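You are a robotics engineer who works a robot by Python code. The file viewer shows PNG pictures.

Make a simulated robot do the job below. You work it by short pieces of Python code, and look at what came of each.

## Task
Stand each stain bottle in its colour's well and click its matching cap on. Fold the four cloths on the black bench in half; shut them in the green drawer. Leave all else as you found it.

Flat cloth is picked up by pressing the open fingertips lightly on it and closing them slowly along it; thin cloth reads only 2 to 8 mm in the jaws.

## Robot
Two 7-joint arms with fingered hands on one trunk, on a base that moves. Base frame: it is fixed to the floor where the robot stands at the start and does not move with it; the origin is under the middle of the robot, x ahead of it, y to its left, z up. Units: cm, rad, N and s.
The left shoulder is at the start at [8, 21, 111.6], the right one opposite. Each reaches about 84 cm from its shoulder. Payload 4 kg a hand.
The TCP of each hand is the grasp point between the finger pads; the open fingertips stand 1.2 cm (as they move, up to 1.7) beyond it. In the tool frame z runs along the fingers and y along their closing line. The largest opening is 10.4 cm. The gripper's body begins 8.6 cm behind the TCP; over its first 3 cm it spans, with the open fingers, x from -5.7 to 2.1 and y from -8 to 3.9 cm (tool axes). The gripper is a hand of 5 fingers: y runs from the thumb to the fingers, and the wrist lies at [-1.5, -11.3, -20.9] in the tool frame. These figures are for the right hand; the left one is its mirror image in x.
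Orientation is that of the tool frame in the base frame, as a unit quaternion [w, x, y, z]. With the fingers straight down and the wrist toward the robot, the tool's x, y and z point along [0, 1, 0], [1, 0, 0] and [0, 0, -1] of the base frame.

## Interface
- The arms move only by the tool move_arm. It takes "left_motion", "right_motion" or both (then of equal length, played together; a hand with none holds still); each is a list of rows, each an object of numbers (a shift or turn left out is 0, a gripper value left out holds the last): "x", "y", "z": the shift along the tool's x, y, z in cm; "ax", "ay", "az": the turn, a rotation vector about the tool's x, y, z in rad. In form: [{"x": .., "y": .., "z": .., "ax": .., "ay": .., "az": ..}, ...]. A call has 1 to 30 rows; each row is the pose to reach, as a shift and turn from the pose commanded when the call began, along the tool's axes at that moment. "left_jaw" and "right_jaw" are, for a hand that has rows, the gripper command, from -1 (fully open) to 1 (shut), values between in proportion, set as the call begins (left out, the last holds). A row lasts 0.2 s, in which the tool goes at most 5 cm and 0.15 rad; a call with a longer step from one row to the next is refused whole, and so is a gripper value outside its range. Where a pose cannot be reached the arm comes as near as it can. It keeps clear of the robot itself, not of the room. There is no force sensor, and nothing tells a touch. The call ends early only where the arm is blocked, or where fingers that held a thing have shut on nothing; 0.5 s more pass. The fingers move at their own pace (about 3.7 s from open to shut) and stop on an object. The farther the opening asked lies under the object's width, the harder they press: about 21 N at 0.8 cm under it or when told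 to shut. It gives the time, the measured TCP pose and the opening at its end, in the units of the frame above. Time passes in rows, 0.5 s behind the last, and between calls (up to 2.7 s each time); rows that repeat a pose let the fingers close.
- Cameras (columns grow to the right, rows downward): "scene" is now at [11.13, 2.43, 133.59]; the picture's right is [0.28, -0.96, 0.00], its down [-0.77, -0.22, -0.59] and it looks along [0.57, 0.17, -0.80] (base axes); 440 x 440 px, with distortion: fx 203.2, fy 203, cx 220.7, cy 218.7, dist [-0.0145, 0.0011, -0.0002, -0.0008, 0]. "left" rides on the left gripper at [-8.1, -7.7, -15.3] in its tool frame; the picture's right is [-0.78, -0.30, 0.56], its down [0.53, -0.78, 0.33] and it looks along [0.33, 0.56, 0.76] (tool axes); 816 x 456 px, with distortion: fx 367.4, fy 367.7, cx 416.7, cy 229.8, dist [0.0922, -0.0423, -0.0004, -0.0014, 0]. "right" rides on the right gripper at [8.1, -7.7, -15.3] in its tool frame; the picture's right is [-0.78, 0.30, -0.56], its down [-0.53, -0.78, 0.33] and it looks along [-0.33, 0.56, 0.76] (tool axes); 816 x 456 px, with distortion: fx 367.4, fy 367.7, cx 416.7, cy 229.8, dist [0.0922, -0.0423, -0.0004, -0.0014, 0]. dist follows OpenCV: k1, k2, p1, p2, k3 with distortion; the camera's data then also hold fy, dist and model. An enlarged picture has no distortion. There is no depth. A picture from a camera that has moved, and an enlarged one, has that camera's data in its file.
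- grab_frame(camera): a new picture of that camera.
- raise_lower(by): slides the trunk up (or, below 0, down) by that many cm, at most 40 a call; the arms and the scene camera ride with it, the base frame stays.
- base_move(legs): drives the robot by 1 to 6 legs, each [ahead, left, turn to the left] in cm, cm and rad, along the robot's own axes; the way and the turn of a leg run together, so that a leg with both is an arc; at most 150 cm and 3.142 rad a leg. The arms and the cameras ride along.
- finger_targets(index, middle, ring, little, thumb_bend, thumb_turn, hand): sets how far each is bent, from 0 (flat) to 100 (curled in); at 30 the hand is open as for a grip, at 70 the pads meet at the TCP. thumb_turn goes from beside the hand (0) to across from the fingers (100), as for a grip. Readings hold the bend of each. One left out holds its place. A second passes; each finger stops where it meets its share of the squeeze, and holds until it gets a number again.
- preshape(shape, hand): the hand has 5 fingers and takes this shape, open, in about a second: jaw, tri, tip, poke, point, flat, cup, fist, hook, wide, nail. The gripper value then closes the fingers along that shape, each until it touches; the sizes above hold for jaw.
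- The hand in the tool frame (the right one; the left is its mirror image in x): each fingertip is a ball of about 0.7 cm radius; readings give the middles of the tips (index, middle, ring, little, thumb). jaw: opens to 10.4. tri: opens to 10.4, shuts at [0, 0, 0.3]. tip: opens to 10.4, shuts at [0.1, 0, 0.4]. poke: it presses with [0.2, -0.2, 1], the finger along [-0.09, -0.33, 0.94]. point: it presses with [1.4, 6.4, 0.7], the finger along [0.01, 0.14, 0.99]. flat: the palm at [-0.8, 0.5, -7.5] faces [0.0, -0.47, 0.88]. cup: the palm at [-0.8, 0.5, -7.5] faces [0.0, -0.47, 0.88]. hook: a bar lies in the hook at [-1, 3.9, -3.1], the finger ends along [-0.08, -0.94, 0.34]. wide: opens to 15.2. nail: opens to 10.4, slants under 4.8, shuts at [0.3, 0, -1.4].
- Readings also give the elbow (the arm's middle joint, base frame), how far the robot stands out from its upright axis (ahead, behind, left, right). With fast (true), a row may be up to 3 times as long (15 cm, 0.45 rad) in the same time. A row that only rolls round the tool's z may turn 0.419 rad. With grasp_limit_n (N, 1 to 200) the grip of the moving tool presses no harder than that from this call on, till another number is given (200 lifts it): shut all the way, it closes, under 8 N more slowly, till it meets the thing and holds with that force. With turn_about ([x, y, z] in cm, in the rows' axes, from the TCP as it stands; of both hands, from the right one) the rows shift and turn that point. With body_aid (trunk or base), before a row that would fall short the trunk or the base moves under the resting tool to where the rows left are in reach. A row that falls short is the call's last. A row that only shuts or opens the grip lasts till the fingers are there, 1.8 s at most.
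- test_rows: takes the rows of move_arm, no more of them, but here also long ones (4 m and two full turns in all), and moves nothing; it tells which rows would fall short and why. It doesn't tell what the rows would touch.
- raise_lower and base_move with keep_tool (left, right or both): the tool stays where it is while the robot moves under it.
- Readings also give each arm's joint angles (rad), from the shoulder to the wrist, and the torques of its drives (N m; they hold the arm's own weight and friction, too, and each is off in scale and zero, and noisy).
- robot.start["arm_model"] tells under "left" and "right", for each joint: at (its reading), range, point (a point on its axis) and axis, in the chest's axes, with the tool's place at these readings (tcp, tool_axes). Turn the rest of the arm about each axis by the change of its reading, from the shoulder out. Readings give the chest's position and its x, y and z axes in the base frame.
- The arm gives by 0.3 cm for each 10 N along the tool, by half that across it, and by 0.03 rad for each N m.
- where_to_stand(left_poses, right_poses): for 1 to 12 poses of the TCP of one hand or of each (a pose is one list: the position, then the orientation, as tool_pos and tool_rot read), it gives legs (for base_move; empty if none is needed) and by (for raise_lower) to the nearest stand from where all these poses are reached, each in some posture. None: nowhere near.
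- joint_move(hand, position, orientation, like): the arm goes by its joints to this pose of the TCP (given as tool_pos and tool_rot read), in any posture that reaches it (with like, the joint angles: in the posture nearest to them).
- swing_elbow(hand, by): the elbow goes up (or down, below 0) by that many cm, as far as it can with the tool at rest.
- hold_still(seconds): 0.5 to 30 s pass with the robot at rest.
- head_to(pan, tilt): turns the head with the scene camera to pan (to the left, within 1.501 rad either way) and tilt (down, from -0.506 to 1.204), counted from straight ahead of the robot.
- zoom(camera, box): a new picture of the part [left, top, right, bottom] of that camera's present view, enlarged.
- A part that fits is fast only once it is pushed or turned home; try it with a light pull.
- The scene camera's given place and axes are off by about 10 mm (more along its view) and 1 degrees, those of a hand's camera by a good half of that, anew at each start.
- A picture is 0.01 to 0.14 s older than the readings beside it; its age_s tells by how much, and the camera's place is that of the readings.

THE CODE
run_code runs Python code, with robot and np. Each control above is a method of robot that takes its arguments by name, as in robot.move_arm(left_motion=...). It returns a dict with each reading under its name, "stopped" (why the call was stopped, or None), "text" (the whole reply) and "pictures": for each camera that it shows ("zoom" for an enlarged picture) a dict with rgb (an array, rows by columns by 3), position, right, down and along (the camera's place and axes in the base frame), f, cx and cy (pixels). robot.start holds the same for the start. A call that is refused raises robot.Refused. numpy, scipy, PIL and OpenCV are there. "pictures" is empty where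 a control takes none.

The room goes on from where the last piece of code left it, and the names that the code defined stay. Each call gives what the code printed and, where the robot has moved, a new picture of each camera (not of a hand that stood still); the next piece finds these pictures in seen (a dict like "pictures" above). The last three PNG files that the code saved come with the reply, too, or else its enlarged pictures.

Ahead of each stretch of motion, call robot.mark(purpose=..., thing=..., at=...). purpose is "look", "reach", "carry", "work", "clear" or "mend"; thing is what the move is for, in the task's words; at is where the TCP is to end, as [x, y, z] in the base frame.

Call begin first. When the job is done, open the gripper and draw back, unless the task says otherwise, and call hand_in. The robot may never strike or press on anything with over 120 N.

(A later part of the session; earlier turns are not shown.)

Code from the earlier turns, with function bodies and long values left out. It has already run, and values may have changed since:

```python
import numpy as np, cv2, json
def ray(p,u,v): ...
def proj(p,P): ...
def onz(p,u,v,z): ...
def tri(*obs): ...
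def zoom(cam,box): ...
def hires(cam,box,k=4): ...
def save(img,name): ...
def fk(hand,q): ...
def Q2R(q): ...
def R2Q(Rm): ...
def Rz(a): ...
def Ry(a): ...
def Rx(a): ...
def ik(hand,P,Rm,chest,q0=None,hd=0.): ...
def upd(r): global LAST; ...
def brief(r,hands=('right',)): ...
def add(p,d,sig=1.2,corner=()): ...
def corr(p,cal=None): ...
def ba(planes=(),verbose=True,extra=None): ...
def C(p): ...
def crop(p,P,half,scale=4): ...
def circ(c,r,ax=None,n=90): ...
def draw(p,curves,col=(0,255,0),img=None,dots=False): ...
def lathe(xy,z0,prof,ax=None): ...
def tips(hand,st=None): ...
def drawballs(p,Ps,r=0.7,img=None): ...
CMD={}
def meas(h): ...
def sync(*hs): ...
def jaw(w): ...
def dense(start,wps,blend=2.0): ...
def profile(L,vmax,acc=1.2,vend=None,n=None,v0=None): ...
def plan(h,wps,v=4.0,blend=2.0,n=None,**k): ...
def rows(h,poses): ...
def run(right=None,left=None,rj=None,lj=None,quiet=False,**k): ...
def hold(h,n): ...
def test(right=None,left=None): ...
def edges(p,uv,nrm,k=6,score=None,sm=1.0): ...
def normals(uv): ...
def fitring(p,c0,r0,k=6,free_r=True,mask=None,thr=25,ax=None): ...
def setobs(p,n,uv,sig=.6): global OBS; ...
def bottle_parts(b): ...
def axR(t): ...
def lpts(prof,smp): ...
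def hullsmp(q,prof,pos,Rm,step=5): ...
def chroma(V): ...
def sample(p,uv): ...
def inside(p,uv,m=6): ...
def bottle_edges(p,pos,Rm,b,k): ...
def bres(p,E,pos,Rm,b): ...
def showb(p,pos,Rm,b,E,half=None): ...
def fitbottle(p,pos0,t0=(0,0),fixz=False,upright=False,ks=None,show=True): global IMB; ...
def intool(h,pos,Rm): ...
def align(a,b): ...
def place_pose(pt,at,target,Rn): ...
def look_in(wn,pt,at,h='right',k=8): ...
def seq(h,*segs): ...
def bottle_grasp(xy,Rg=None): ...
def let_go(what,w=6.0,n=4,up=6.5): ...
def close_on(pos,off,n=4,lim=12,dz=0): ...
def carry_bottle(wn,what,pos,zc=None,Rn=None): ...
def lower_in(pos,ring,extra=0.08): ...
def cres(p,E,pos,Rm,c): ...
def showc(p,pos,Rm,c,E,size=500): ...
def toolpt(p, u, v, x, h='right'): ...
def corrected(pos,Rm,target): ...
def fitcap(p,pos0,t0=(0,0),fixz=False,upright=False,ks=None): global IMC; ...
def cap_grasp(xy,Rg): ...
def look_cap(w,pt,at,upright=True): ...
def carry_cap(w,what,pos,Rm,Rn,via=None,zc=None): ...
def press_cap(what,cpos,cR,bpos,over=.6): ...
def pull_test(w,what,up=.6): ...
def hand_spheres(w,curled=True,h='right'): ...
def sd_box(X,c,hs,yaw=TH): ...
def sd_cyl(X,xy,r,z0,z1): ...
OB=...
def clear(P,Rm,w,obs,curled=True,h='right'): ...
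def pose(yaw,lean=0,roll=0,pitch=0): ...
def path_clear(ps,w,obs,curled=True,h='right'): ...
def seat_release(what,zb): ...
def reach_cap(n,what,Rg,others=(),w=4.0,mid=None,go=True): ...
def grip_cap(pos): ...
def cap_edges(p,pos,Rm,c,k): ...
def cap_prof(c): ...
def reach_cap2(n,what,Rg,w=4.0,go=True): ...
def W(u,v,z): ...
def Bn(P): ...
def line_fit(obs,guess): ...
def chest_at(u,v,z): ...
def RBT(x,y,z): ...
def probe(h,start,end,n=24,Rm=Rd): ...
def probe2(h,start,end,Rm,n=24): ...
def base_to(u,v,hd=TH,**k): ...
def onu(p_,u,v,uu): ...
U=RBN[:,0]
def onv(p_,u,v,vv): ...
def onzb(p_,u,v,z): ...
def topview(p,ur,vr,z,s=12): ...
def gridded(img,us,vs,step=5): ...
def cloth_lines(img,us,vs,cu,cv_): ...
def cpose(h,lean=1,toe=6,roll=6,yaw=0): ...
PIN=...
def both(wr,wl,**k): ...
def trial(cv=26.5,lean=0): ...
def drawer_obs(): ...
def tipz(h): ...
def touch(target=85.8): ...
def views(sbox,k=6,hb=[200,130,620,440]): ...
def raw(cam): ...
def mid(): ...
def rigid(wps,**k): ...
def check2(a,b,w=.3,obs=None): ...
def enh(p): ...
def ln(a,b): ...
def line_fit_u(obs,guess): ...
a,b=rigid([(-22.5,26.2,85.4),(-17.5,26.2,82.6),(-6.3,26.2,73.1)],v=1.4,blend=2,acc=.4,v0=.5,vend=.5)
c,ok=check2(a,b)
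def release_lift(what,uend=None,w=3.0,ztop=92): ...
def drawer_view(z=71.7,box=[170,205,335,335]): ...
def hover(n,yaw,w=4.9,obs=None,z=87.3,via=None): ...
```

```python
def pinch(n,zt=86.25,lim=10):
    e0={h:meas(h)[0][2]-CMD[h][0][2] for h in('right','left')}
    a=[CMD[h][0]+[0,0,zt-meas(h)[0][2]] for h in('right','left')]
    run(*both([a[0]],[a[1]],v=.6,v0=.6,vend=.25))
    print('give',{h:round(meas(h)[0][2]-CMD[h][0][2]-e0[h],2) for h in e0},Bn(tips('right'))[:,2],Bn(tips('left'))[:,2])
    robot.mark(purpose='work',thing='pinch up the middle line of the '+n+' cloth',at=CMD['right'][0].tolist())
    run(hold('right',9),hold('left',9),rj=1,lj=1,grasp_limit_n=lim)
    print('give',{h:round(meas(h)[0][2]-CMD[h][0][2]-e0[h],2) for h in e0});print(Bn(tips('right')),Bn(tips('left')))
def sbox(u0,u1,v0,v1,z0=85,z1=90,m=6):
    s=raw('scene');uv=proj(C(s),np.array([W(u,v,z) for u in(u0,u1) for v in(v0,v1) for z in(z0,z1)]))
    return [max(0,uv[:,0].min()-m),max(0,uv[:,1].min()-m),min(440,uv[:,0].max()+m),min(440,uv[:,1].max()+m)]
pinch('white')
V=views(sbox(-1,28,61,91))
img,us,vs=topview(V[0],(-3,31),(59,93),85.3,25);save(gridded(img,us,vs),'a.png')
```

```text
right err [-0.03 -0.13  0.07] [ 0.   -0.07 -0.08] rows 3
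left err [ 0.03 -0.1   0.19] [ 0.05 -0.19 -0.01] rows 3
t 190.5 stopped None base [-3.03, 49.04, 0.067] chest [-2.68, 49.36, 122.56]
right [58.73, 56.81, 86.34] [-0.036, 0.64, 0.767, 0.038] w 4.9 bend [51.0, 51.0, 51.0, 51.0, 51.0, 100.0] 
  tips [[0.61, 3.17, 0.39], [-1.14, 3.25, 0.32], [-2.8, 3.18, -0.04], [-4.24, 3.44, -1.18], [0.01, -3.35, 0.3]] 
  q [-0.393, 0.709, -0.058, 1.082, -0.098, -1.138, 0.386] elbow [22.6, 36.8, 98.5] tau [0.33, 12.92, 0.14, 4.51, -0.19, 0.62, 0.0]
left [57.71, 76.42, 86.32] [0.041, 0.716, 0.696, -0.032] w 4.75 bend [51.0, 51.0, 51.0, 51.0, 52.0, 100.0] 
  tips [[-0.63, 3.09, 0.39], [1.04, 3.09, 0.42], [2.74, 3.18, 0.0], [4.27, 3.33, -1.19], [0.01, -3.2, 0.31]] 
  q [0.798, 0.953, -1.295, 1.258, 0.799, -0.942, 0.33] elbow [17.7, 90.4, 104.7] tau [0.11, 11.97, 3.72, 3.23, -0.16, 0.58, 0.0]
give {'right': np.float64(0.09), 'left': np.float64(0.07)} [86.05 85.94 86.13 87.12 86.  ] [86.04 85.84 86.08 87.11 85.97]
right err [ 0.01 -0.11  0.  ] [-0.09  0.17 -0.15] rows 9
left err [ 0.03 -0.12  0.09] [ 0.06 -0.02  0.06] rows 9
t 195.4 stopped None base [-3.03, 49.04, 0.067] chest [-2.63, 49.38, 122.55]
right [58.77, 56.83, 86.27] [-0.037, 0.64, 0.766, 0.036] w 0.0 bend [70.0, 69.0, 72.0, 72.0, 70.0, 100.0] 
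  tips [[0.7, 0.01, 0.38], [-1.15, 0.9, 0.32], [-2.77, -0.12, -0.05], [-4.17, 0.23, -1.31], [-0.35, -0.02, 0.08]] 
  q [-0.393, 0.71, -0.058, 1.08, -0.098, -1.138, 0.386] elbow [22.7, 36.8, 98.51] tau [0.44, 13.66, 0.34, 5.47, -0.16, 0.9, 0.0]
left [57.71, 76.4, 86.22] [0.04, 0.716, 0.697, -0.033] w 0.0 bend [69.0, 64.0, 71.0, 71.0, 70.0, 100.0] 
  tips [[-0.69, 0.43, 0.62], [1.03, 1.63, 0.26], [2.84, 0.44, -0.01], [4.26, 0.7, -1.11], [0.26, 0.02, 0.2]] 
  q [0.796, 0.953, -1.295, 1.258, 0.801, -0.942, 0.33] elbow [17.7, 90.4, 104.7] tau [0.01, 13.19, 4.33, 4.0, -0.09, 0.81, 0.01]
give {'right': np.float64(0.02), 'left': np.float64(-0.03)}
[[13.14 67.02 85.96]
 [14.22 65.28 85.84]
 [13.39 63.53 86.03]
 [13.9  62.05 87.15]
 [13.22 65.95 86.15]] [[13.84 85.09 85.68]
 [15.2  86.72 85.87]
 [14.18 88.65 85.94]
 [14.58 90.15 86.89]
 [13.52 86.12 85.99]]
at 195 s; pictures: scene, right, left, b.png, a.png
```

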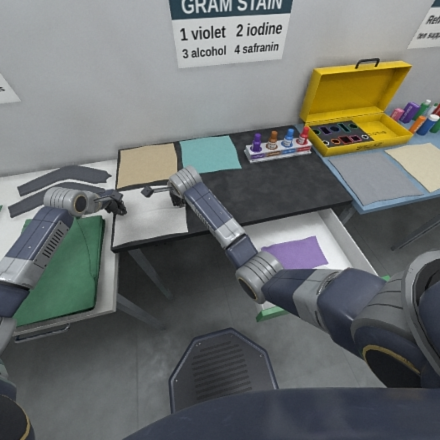

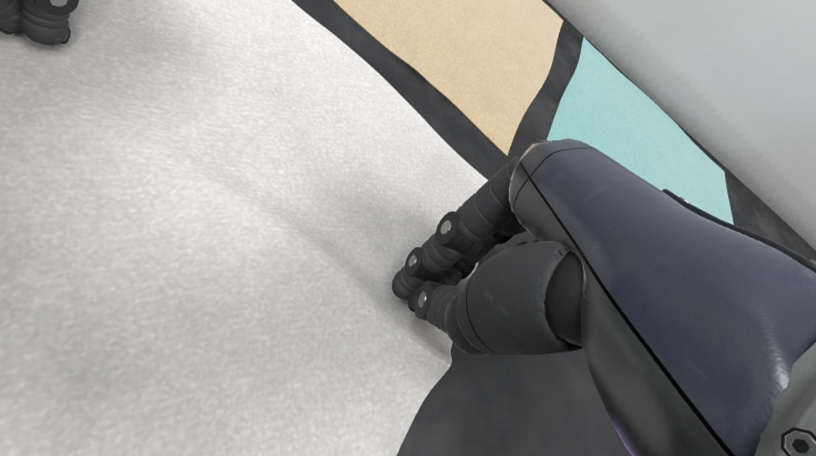

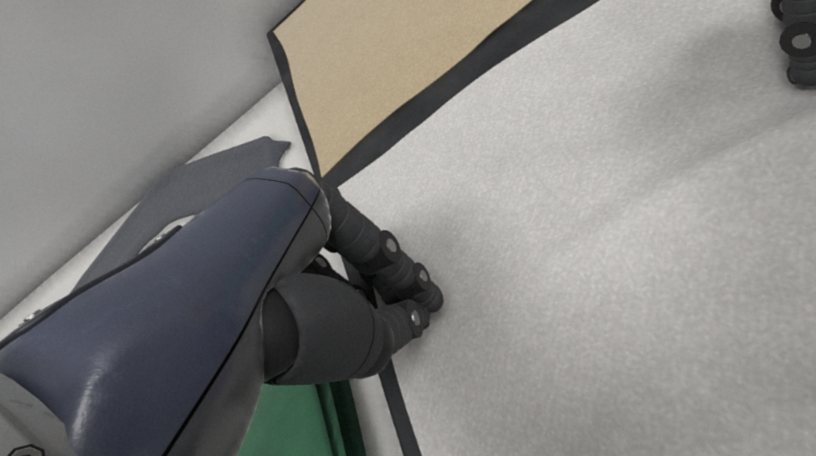

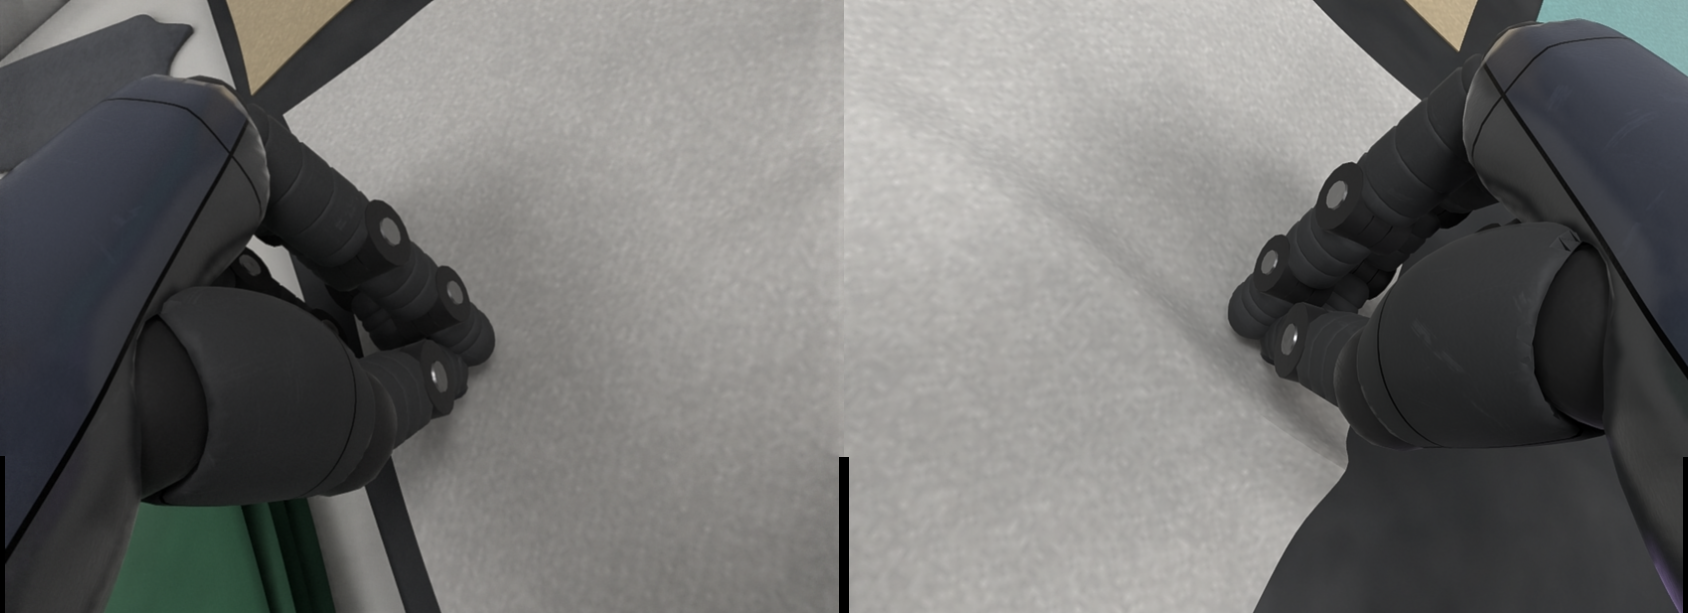

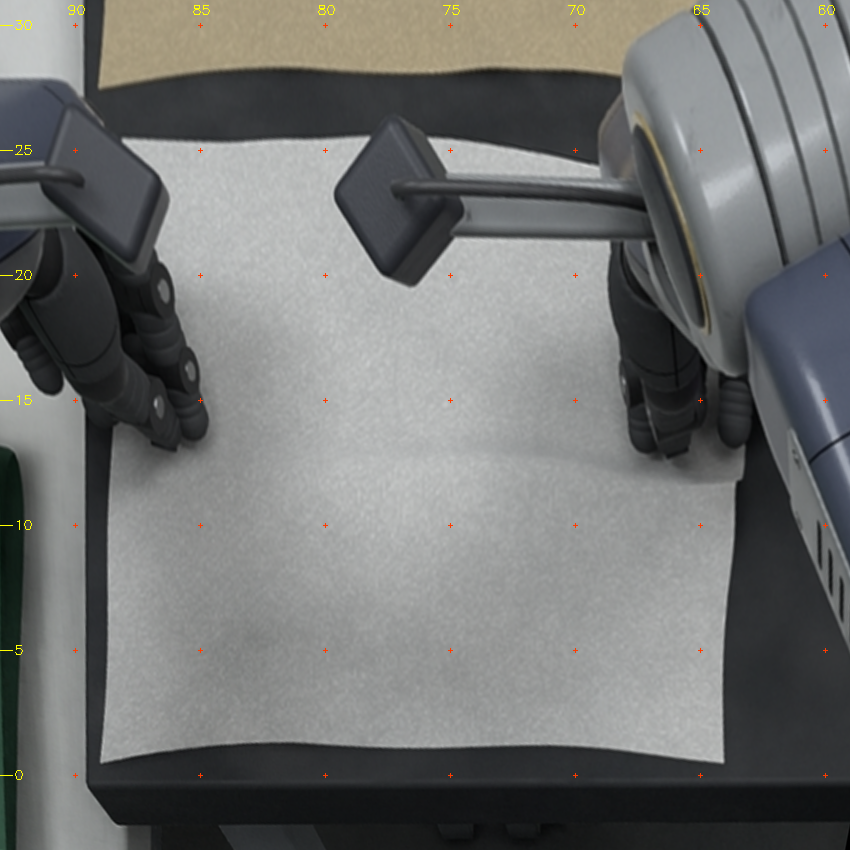

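```python
robot.mark(purpose='mend',thing='white cloth, new and wider pinch',at=W(12.6,66.4,86.2).tolist())
def reopen(tg,w,yaw=0,lean=0):
    o={}
    for h,(u,v) in tg.items():
        p0,R0=CMD[h];o[h]=[(p0+[0,0,.6],R0),(p0+[0,0,1.],R0)]+[(W(u,v,87.2),cpose(h,lean,yaw=yaw))]*(int(w/.56)-2)
    run(o.get('right'),o.get('left'),rj=jaw(w),lj=jaw(w))
def down_to(zt,hs=('right','left'),e0=None):
    global E0
    E0=e0 or {h:meas(h)[0][2]-CMD[h][0][2] for h in hs}
    a={h:plan(h,[np.r_[CMD[h][0][:2],(zt[h] if isinstance(zt,dict) else zt)-E0[h]]],n=3,v=.6,v0=.6,vend=.25) for h in hs}
    run(a.get('right'),a.get('left'))
    for h in hs:print(h,'give',round(meas(h)[0][2]-CMD[h][0][2]-E0[h],2),Bn(tips(h))[:,2])
reopen(dict(right=(12.6,66.4),left=(13.25,86.0)),7.0,yaw=1,lean=.5)
down_to(86.08)
```

```text
right err [-0.01 -0.11 -0.01] [-0.25  0.13 -0.03] rows 12
left err [ 0.03 -0.15  0.09] [-0.15  0.01 -0.01] rows 12
t 197.8 stopped None base [-3.03, 49.04, 0.067] chest [-2.63, 49.38, 122.55]
right [58.15, 56.79, 87.19] [-0.033, 0.636, 0.77, 0.038] w 6.98 bend [43.0, 43.0, 43.0, 43.0, 44.0, 99.0] 
  tips [[0.57, 4.13, 0.41], [-1.08, 4.24, 0.43], [-2.73, 4.32, -0.01], [-4.11, 4.41, -1.31], [0.02, -4.27, 0.3]] 
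  q [-0.394, 0.696, -0.061, 1.133, -0.098, -1.169, 0.377] elbow [22.3, 36.7, 98.3] tau [0.33, 13.63, 0.4, 5.29, -0.17, 0.94, 0.03]
left [57.51, 76.35, 87.29] [0.044, 0.713, 0.699, -0.031] w 6.91 bend [43.0, 43.0, 43.0, 44.0, 44.0, 99.0] 
  tips [[-0.59, 4.21, 0.36], [1.07, 4.26, 0.35], [2.83, 4.31, 0.06], [4.25, 4.3, -1.25], [-0.04, -4.28, 0.27]] 
  q [0.808, 0.956, -1.286, 1.293, 0.789, -0.967, 0.351] elbow [17.5, 90.6, 104.8] tau [-0.05, 13.26, 4.56, 4.06, -0.12, 0.89, 0.01]
right err [-0.06 -0.11  0.17] [-0.24 -0.03 -0.04] rows 3
left err [-0.02 -0.1   0.25] [-0.15  0.01 -0.01] rows 3
t 198.9 stopped None base [-3.03, 49.04, 0.067] chest [-2.73, 49.35, 122.57]
right [58.1, 56.79, 86.26] [-0.032, 0.636, 0.77, 0.039] w 6.96 bend [43.0, 43.0, 43.0, 43.0, 44.0, 99.0] 
  tips [[0.57, 4.13, 0.41], [-1.14, 4.29, 0.41], [-2.73, 4.32, -0.01], [-4.11, 4.41, -1.31], [0.02, -4.27, 0.3]] 
  q [-0.394, 0.686, -0.063, 1.115, -0.099, -1.138, 0.382] elbow [22.1, 36.5, 98.1] tau [0.56, 12.08, 0.48, 3.98, -0.2, 0.53, -0.05]
left [57.46, 76.4, 86.24] [0.044, 0.713, 0.699, -0.031] w 6.91 bend [43.0, 43.0, 43.0, 44.0, 44.0, 99.0] 
  tips [[-0.59, 4.21, 0.36], [1.07, 4.26, 0.35], [2.83, 4.31, 0.06], [4.25, 4.3, -1.25], [-0.04, -4.28, 0.27]] 
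  q [0.806, 0.937, -1.292, 1.272, 0.782, -0.942, 0.339] elbow [17.3, 90.3, 104.4] tau [-0.41, 12.01, 3.43, 2.9, -0.05, 0.35, -0.08]
right give 0.18 [85.99 85.82 86.08 87.24 85.88]
left give 0.16 [86.03 85.86 85.96 87.12 85.89]
at 199 s; pictures: scene, right, left
```

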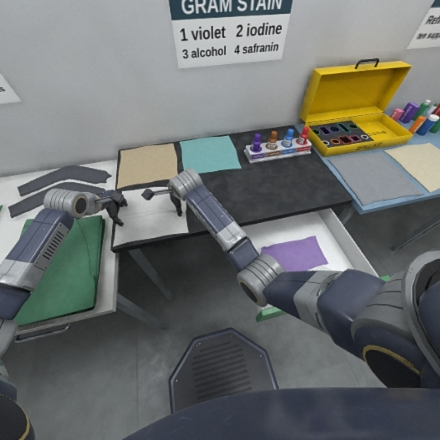

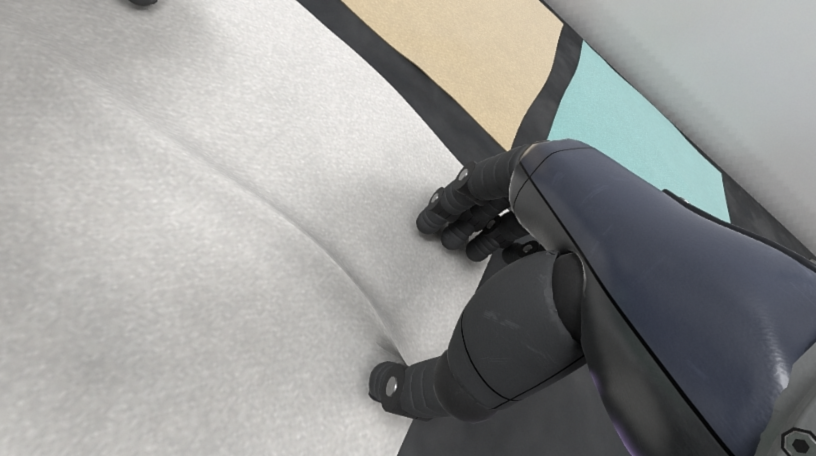

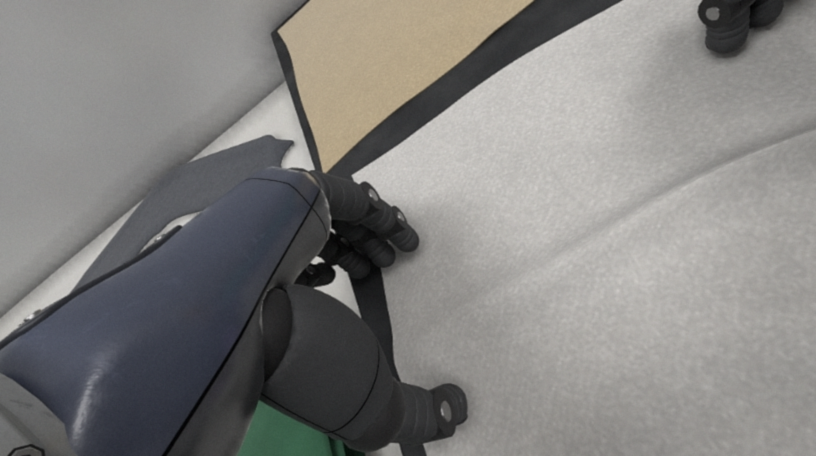

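```python
V=views(sbox(-1,28,61,91),hb=[0,60,620,456])
img,us,vs=topview(V[0],(-3,31),(59,93),85.3,22);i2=topview(V[1],(-3,31),(59,93),85.3,22)[0];save(np.hstack([gridded(img,us,vs),gridded(i2,us,vs)]),'a.png')
print(Bn(tips('right')),Bn(tips('left')))
```

```text
[[16.57 67.39 85.99]
 [16.93 65.73 85.82]
 [17.15 64.12 86.08]
 [17.4  62.63 87.24]
 [ 8.3  65.83 85.88]] [[17.37 84.91 86.03]
 [17.57 86.55 85.86]
 [17.77 88.32 85.96]
 [17.87 89.87 87.12]
 [ 8.96 86.2  85.89]]
at 199 s; pictures: a.png
```

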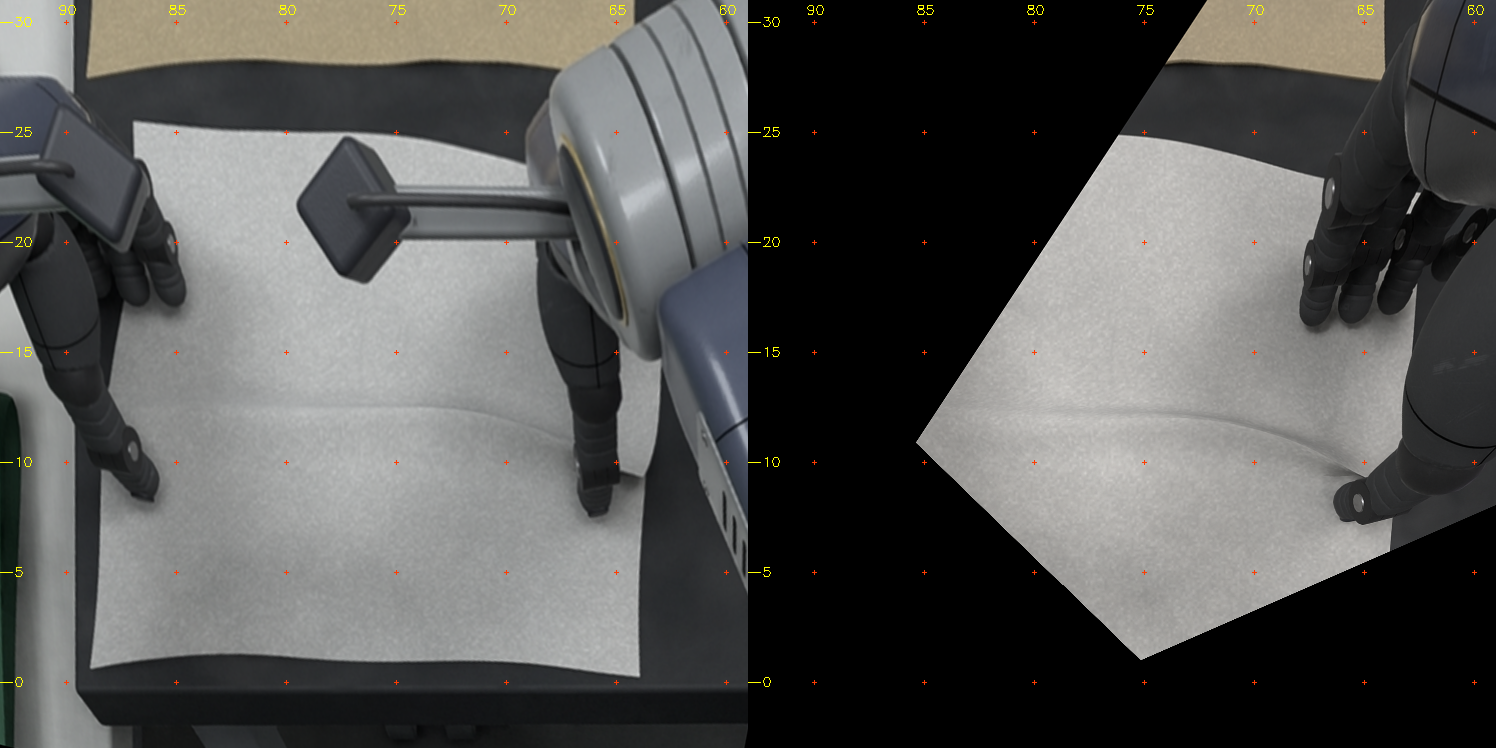

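```python
p0,R0=CMD['right'];q=p0-U*1.0
run([(p0+[0,0,.7],R0),(p0-U*.4+[0,0,.8],R0),(q+[0,0,.8],R0),(q+[0,0,.8],R0),(q+[0,0,.3],R0),(q,R0)],rj=jaw(5.0))
print(Bn(tips('right')))
robot.mark(purpose='work',thing='pinch up the middle line of the white cloth',at=q.tolist())
run(hold('right',13),hold('left',13),rj=1,lj=1,grasp_limit_n=12)
print(Bn(tips('right')),Bn(tips('left')))
V=views(sbox(-1,28,61,91))
img,us,vs=topview(V[0],(-3,31),(59,93),85.3,25);save(gridded(img,us,vs),'a.png')
```

```text
right err [-0.02 -0.17  0.17] [-0.24 -0.03 -0.04] rows 6
t 200.6 stopped None base [-3.03, 49.03, 0.067] chest [-2.76, 49.33, 122.56]
right [57.14, 56.66, 86.26] [-0.032, 0.636, 0.77, 0.039] w 5.04 bend [51.0, 51.0, 51.0, 51.0, 50.0, 100.0] 
  tips [[0.61, 3.19, 0.35], [-1.04, 3.23, 0.38], [-2.71, 3.31, -0.04], [-4.29, 3.43, -1.2], [-0.07, -3.23, 0.34]] 
  q [-0.4, 0.656, -0.065, 1.161, -0.106, -1.157, 0.389] elbow [21.4, 36.3, 97.6] tau [-0.14, 12.18, 0.09, 4.23, 0.1, 0.52, -0.01]
[[14.66 67.25 86.03]
 [14.9  65.63 85.84]
 [15.18 63.95 86.1 ]
 [15.49 62.28 87.1 ]
 [ 8.37 65.8  85.85]]
right err [-0.05  0.03  0.23] [-0.15 -0.11  0.05] rows 13
left err [ 0.05 -0.1   0.29] [-0.16 -0.15  0.  ] rows 13
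t 205.8 stopped None base [-3.03, 49.03, 0.067] chest [-2.72, 49.39, 122.55]
right [57.11, 56.86, 86.32] [-0.032, 0.635, 0.77, 0.04] w 0.55 bend [68.0, 62.0, 70.0, 70.0, 70.0, 100.0] 
  tips [[0.53, 0.69, 0.55], [-1.07, 1.78, 0.3], [-2.69, 0.68, 0.04], [-4.32, 0.77, -1.18], [0.0, -0.66, 0.2]] 
  q [-0.401, 0.656, -0.065, 1.162, -0.105, -1.157, 0.389] elbow [21.4, 36.3, 97.6] tau [1.52, 10.96, 0.89, 4.05, -0.71, 0.19, -0.1]
left [57.53, 76.4, 86.28] [0.045, 0.713, 0.699, -0.03] w 0.12 bend [70.0, 70.0, 71.0, 71.0, 72.0, 100.0] 
  tips [[-0.59, 0.62, 0.5], [1.13, 0.62, 0.35], [2.86, 0.14, 0.13], [4.29, 0.27, -1.18], [-0.02, -0.08, 0.02]] 
  q [0.805, 0.937, -1.29, 1.272, 0.778, -0.941, 0.34] elbow [17.3, 90.3, 104.4] tau [0.03, 11.16, 2.92, 2.97, -0.02, 0.09, -0.03]
[[12.17 67.09 85.84]
 [13.45 65.62 85.95]
 [12.56 63.86 86.02]
 [12.84 62.14 87.08]
 [10.9  66.37 86.11]] [[13.87 85.2  85.86]
 [14.02 86.92 85.83]
 [13.69 88.7  85.85]
 [13.93 90.25 87.01]
 [13.22 85.88 86.26]]
at 206 s; pictures: scene, right, left, b.png, a.png
```

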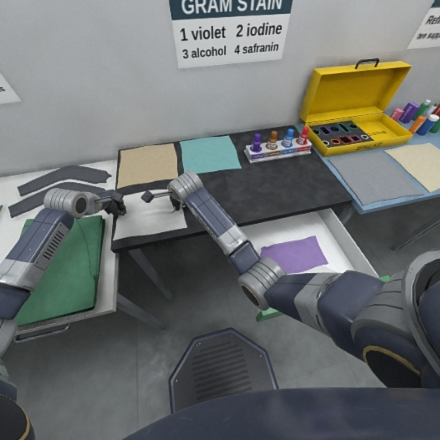

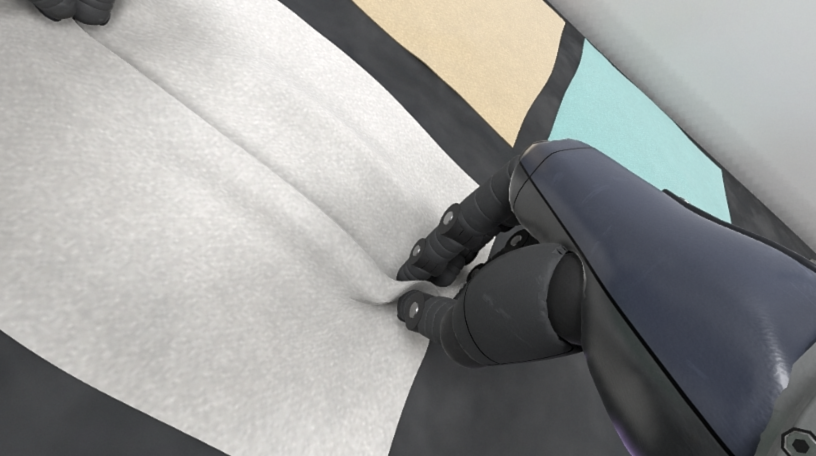

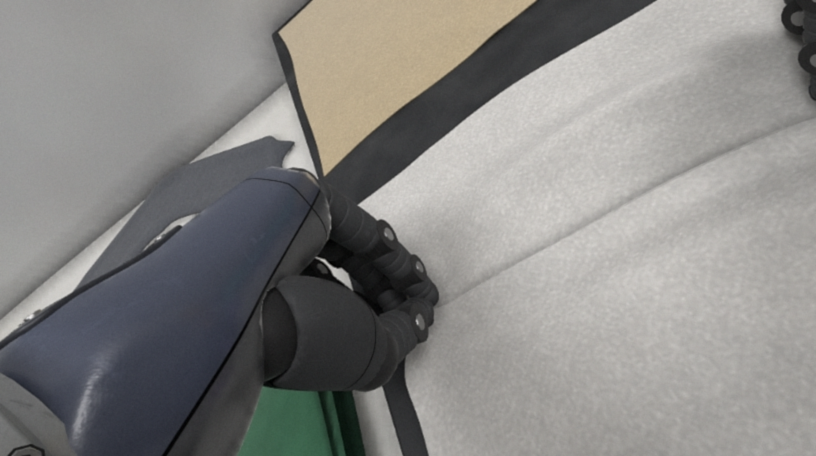

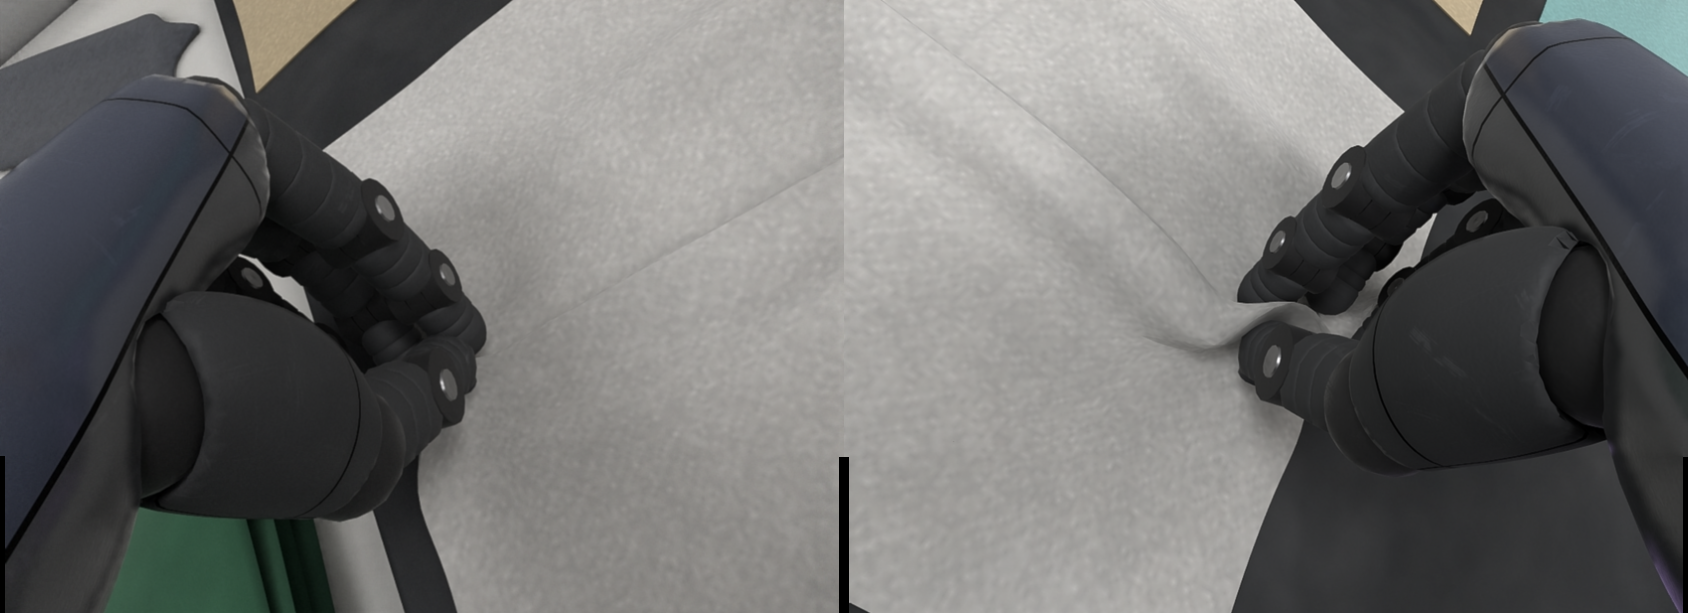

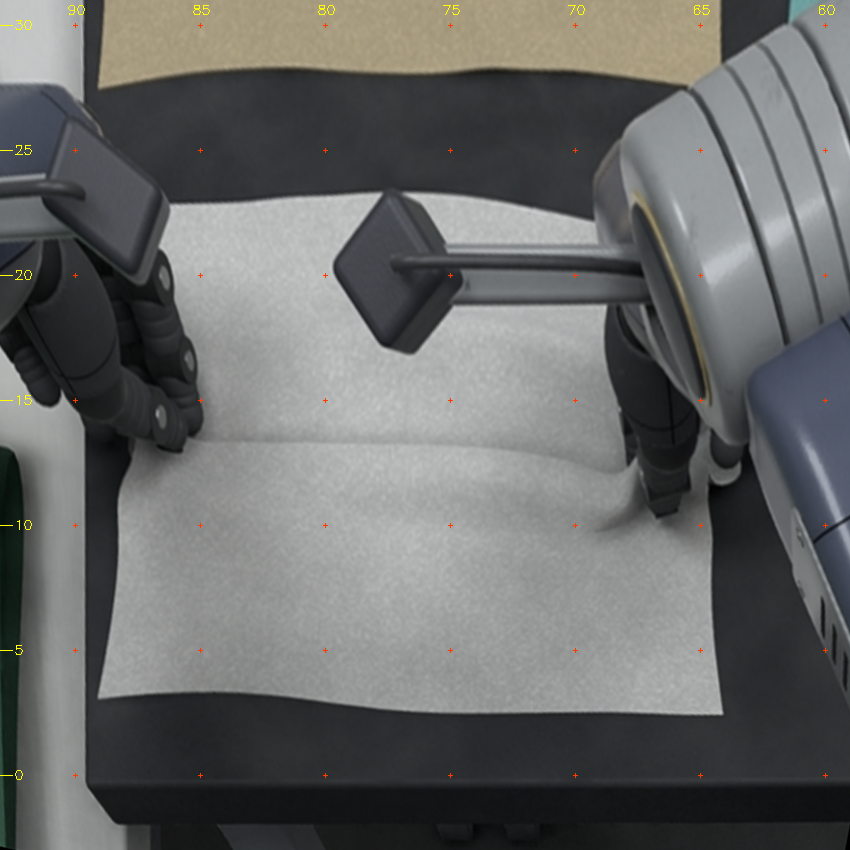

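```python
robot.mark(purpose='work',thing='lift the white cloth by its middle line to fold it',at=(CMD['right'][0]+[0,0,14]).tolist())
run(*both([CMD['right'][0]+[0,0,4]],[CMD['left'][0]+[0,0,4]],v=1,v0=.4,vend=.8))
V=views(sbox(-1,28,61,91))
```

```text
right err [ 0.04 -0.1  -0.01] [-0.25  0.13 -0.03] rows 5
left err [ 0.04 -0.12  0.06] [-0.15  0.01 -0.01] rows 5
t 207.3 stopped None base [-3.03, 49.03, 0.067] chest [-2.63, 49.38, 122.55]
right [57.2, 56.73, 90.08] [-0.033, 0.636, 0.77, 0.038] w 0.48 bend [68.0, 64.0, 70.0, 70.0, 70.0, 100.0] 
  tips [[0.53, 0.69, 0.55], [-1.09, 1.58, 0.3], [-2.64, 0.55, 0.09], [-4.32, 0.77, -1.18], [-0.1, -0.57, 0.27]] 
  q [-0.401, 0.705, -0.063, 1.222, -0.098, -1.267, 0.374] elbow [22.5, 36.9, 98.4] tau [0.64, 13.82, 0.64, 4.79, -0.16, 0.91, -0.01]
left [57.52, 76.38, 90.05] [0.044, 0.713, 0.699, -0.031] w 0.0 bend [69.0, 71.0, 71.0, 72.0, 72.0, 100.0] 
  tips [[-0.57, 0.59, 0.44], [1.19, 0.54, 0.23], [2.82, -0.01, 0.14], [4.3, 0.17, -1.23], [-0.04, -0.15, 0.0]] 
  q [0.806, 0.991, -1.248, 1.333, 0.808, -1.035, 0.36] elbow [17.9, 91.0, 105.6] tau [0.39, 13.35, 4.67, 4.15, -0.13, 0.8, -0.01]
at 208 s; pictures: scene, right, left, b.png, a.png
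```

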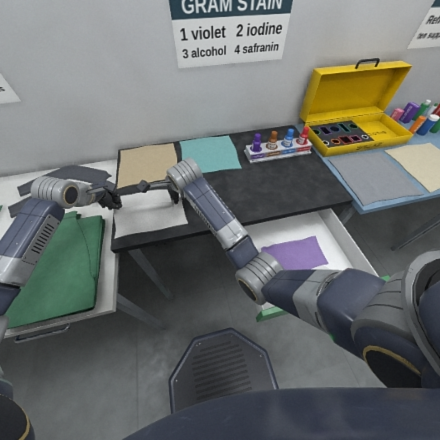

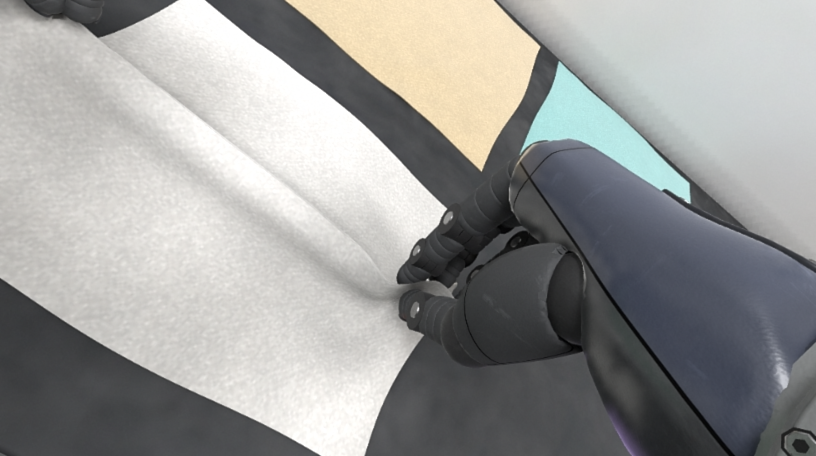

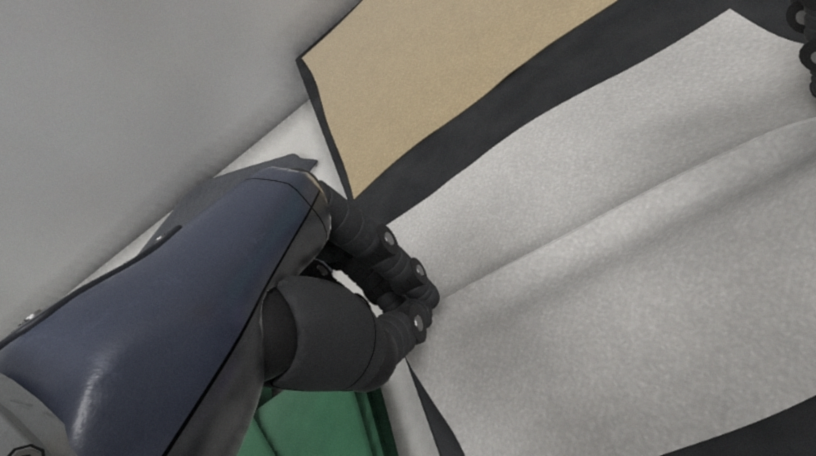

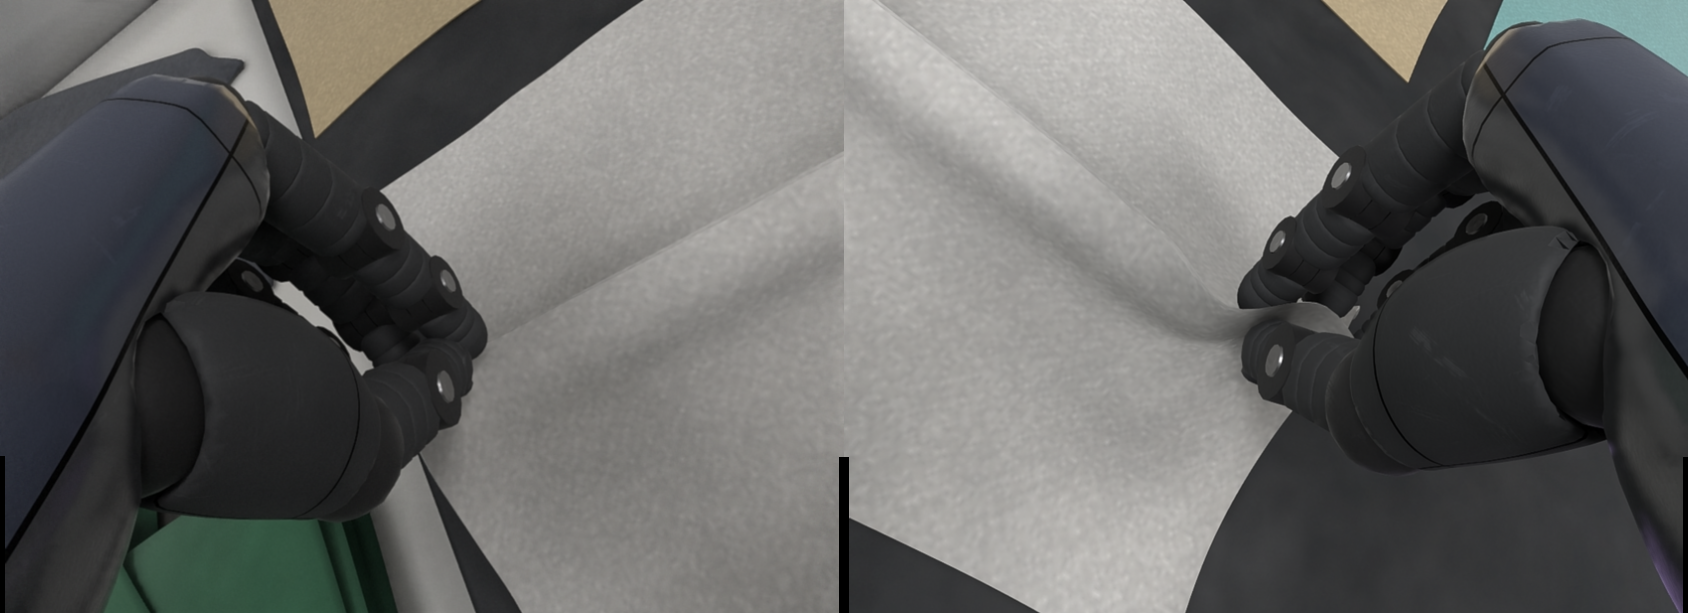

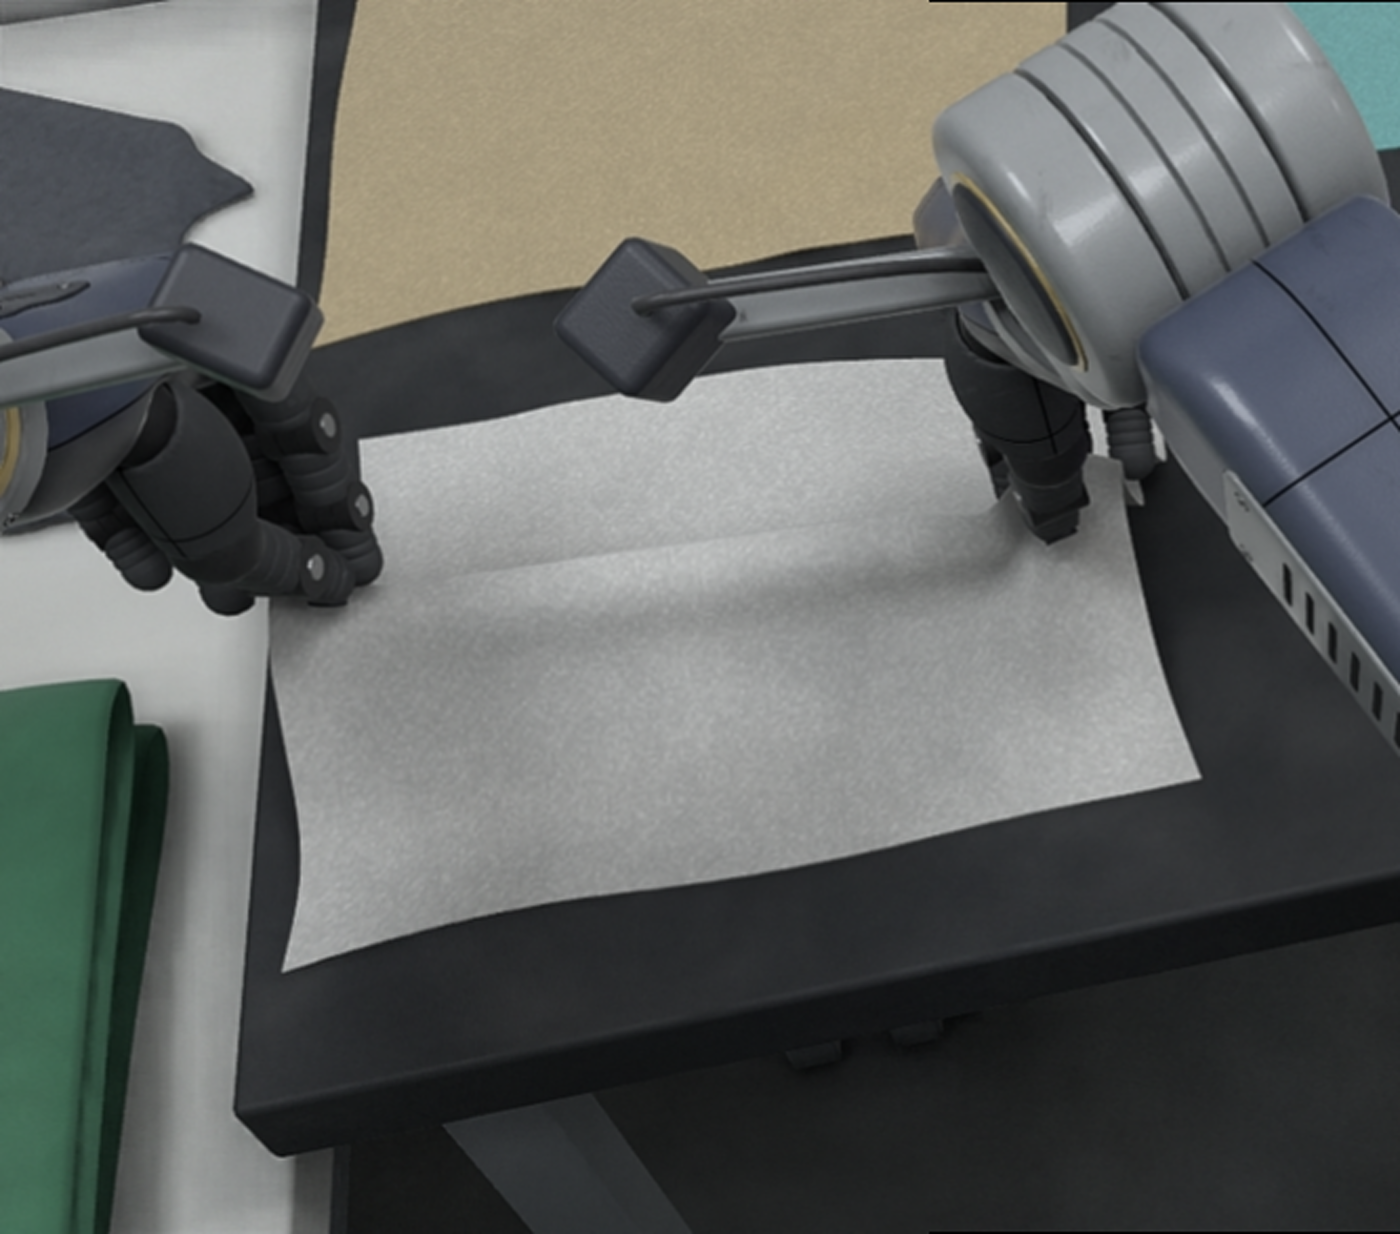

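```python
def lift_square(sp=.5,z=100.3,du=0,dv=0):
    m=mid();br,bl=Bn(CMD['right'][0]),Bn(CMD['left'][0]);L=np.linalg.norm((bl-br)[:2])+sp
    a,b=both([(W(m[0]+du,m[1]+dv-L/2,z),cpose('right',0))],[(W(m[0]+du,m[1]+dv+L/2,z),cpose('left',0))],v=1.6,v0=.8,vend=.6)
    c,ok=check2(a,b);assert ok;run(a,b)
lift_square()
V=views(sbox(8,16,61,91,86,101,12),hb=[0,0,620,456])
```

```text
{} {}
every row is in reach 8
right err [-0.02 -0.15 -0.03] [-0.16 -0.06 -0.07] rows 8
left err [ 0.09 -0.17  0.08] [ 0.22 -0.21  0.09] rows 8
t 211.0 stopped None base [-3.03, 49.03, 0.067] chest [-2.62, 49.38, 122.54]
right [57.98, 56.46, 100.27] [-0.035, 0.643, 0.764, 0.037] w 0.48 bend [68.0, 64.0, 70.0, 70.0, 70.0, 100.0] 
  tips [[0.53, 0.69, 0.55], [-1.09, 1.58, 0.3], [-2.64, 0.55, 0.09], [-4.32, 0.77, -1.18], [-0.1, -0.57, 0.27]] 
  q [-0.396, 0.904, -0.052, 1.267, -0.087, -1.517, 0.351] elbow [26.5, 38.8, 102.4] tau [0.26, 15.25, 0.37, 4.2, -0.3, 0.8, 0.03]
left [56.72, 76.56, 100.38] [0.04, 0.719, 0.694, -0.031] w 0.0 bend [69.0, 71.0, 72.0, 72.0, 72.0, 100.0] 
  tips [[-0.57, 0.59, 0.44], [1.19, 0.54, 0.23], [2.82, -0.01, 0.14], [4.3, 0.17, -1.23], [-0.04, -0.15, 0.0]] 
  q [0.806, 1.183, -1.152, 1.442, 0.951, -1.25, 0.398] elbow [19.7, 93.0, 110.5] tau [0.19, 14.29, 5.09, 2.39, -0.29, 0.8, -0.01]
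at 212 s; pictures: scene, right, left, a.png
```

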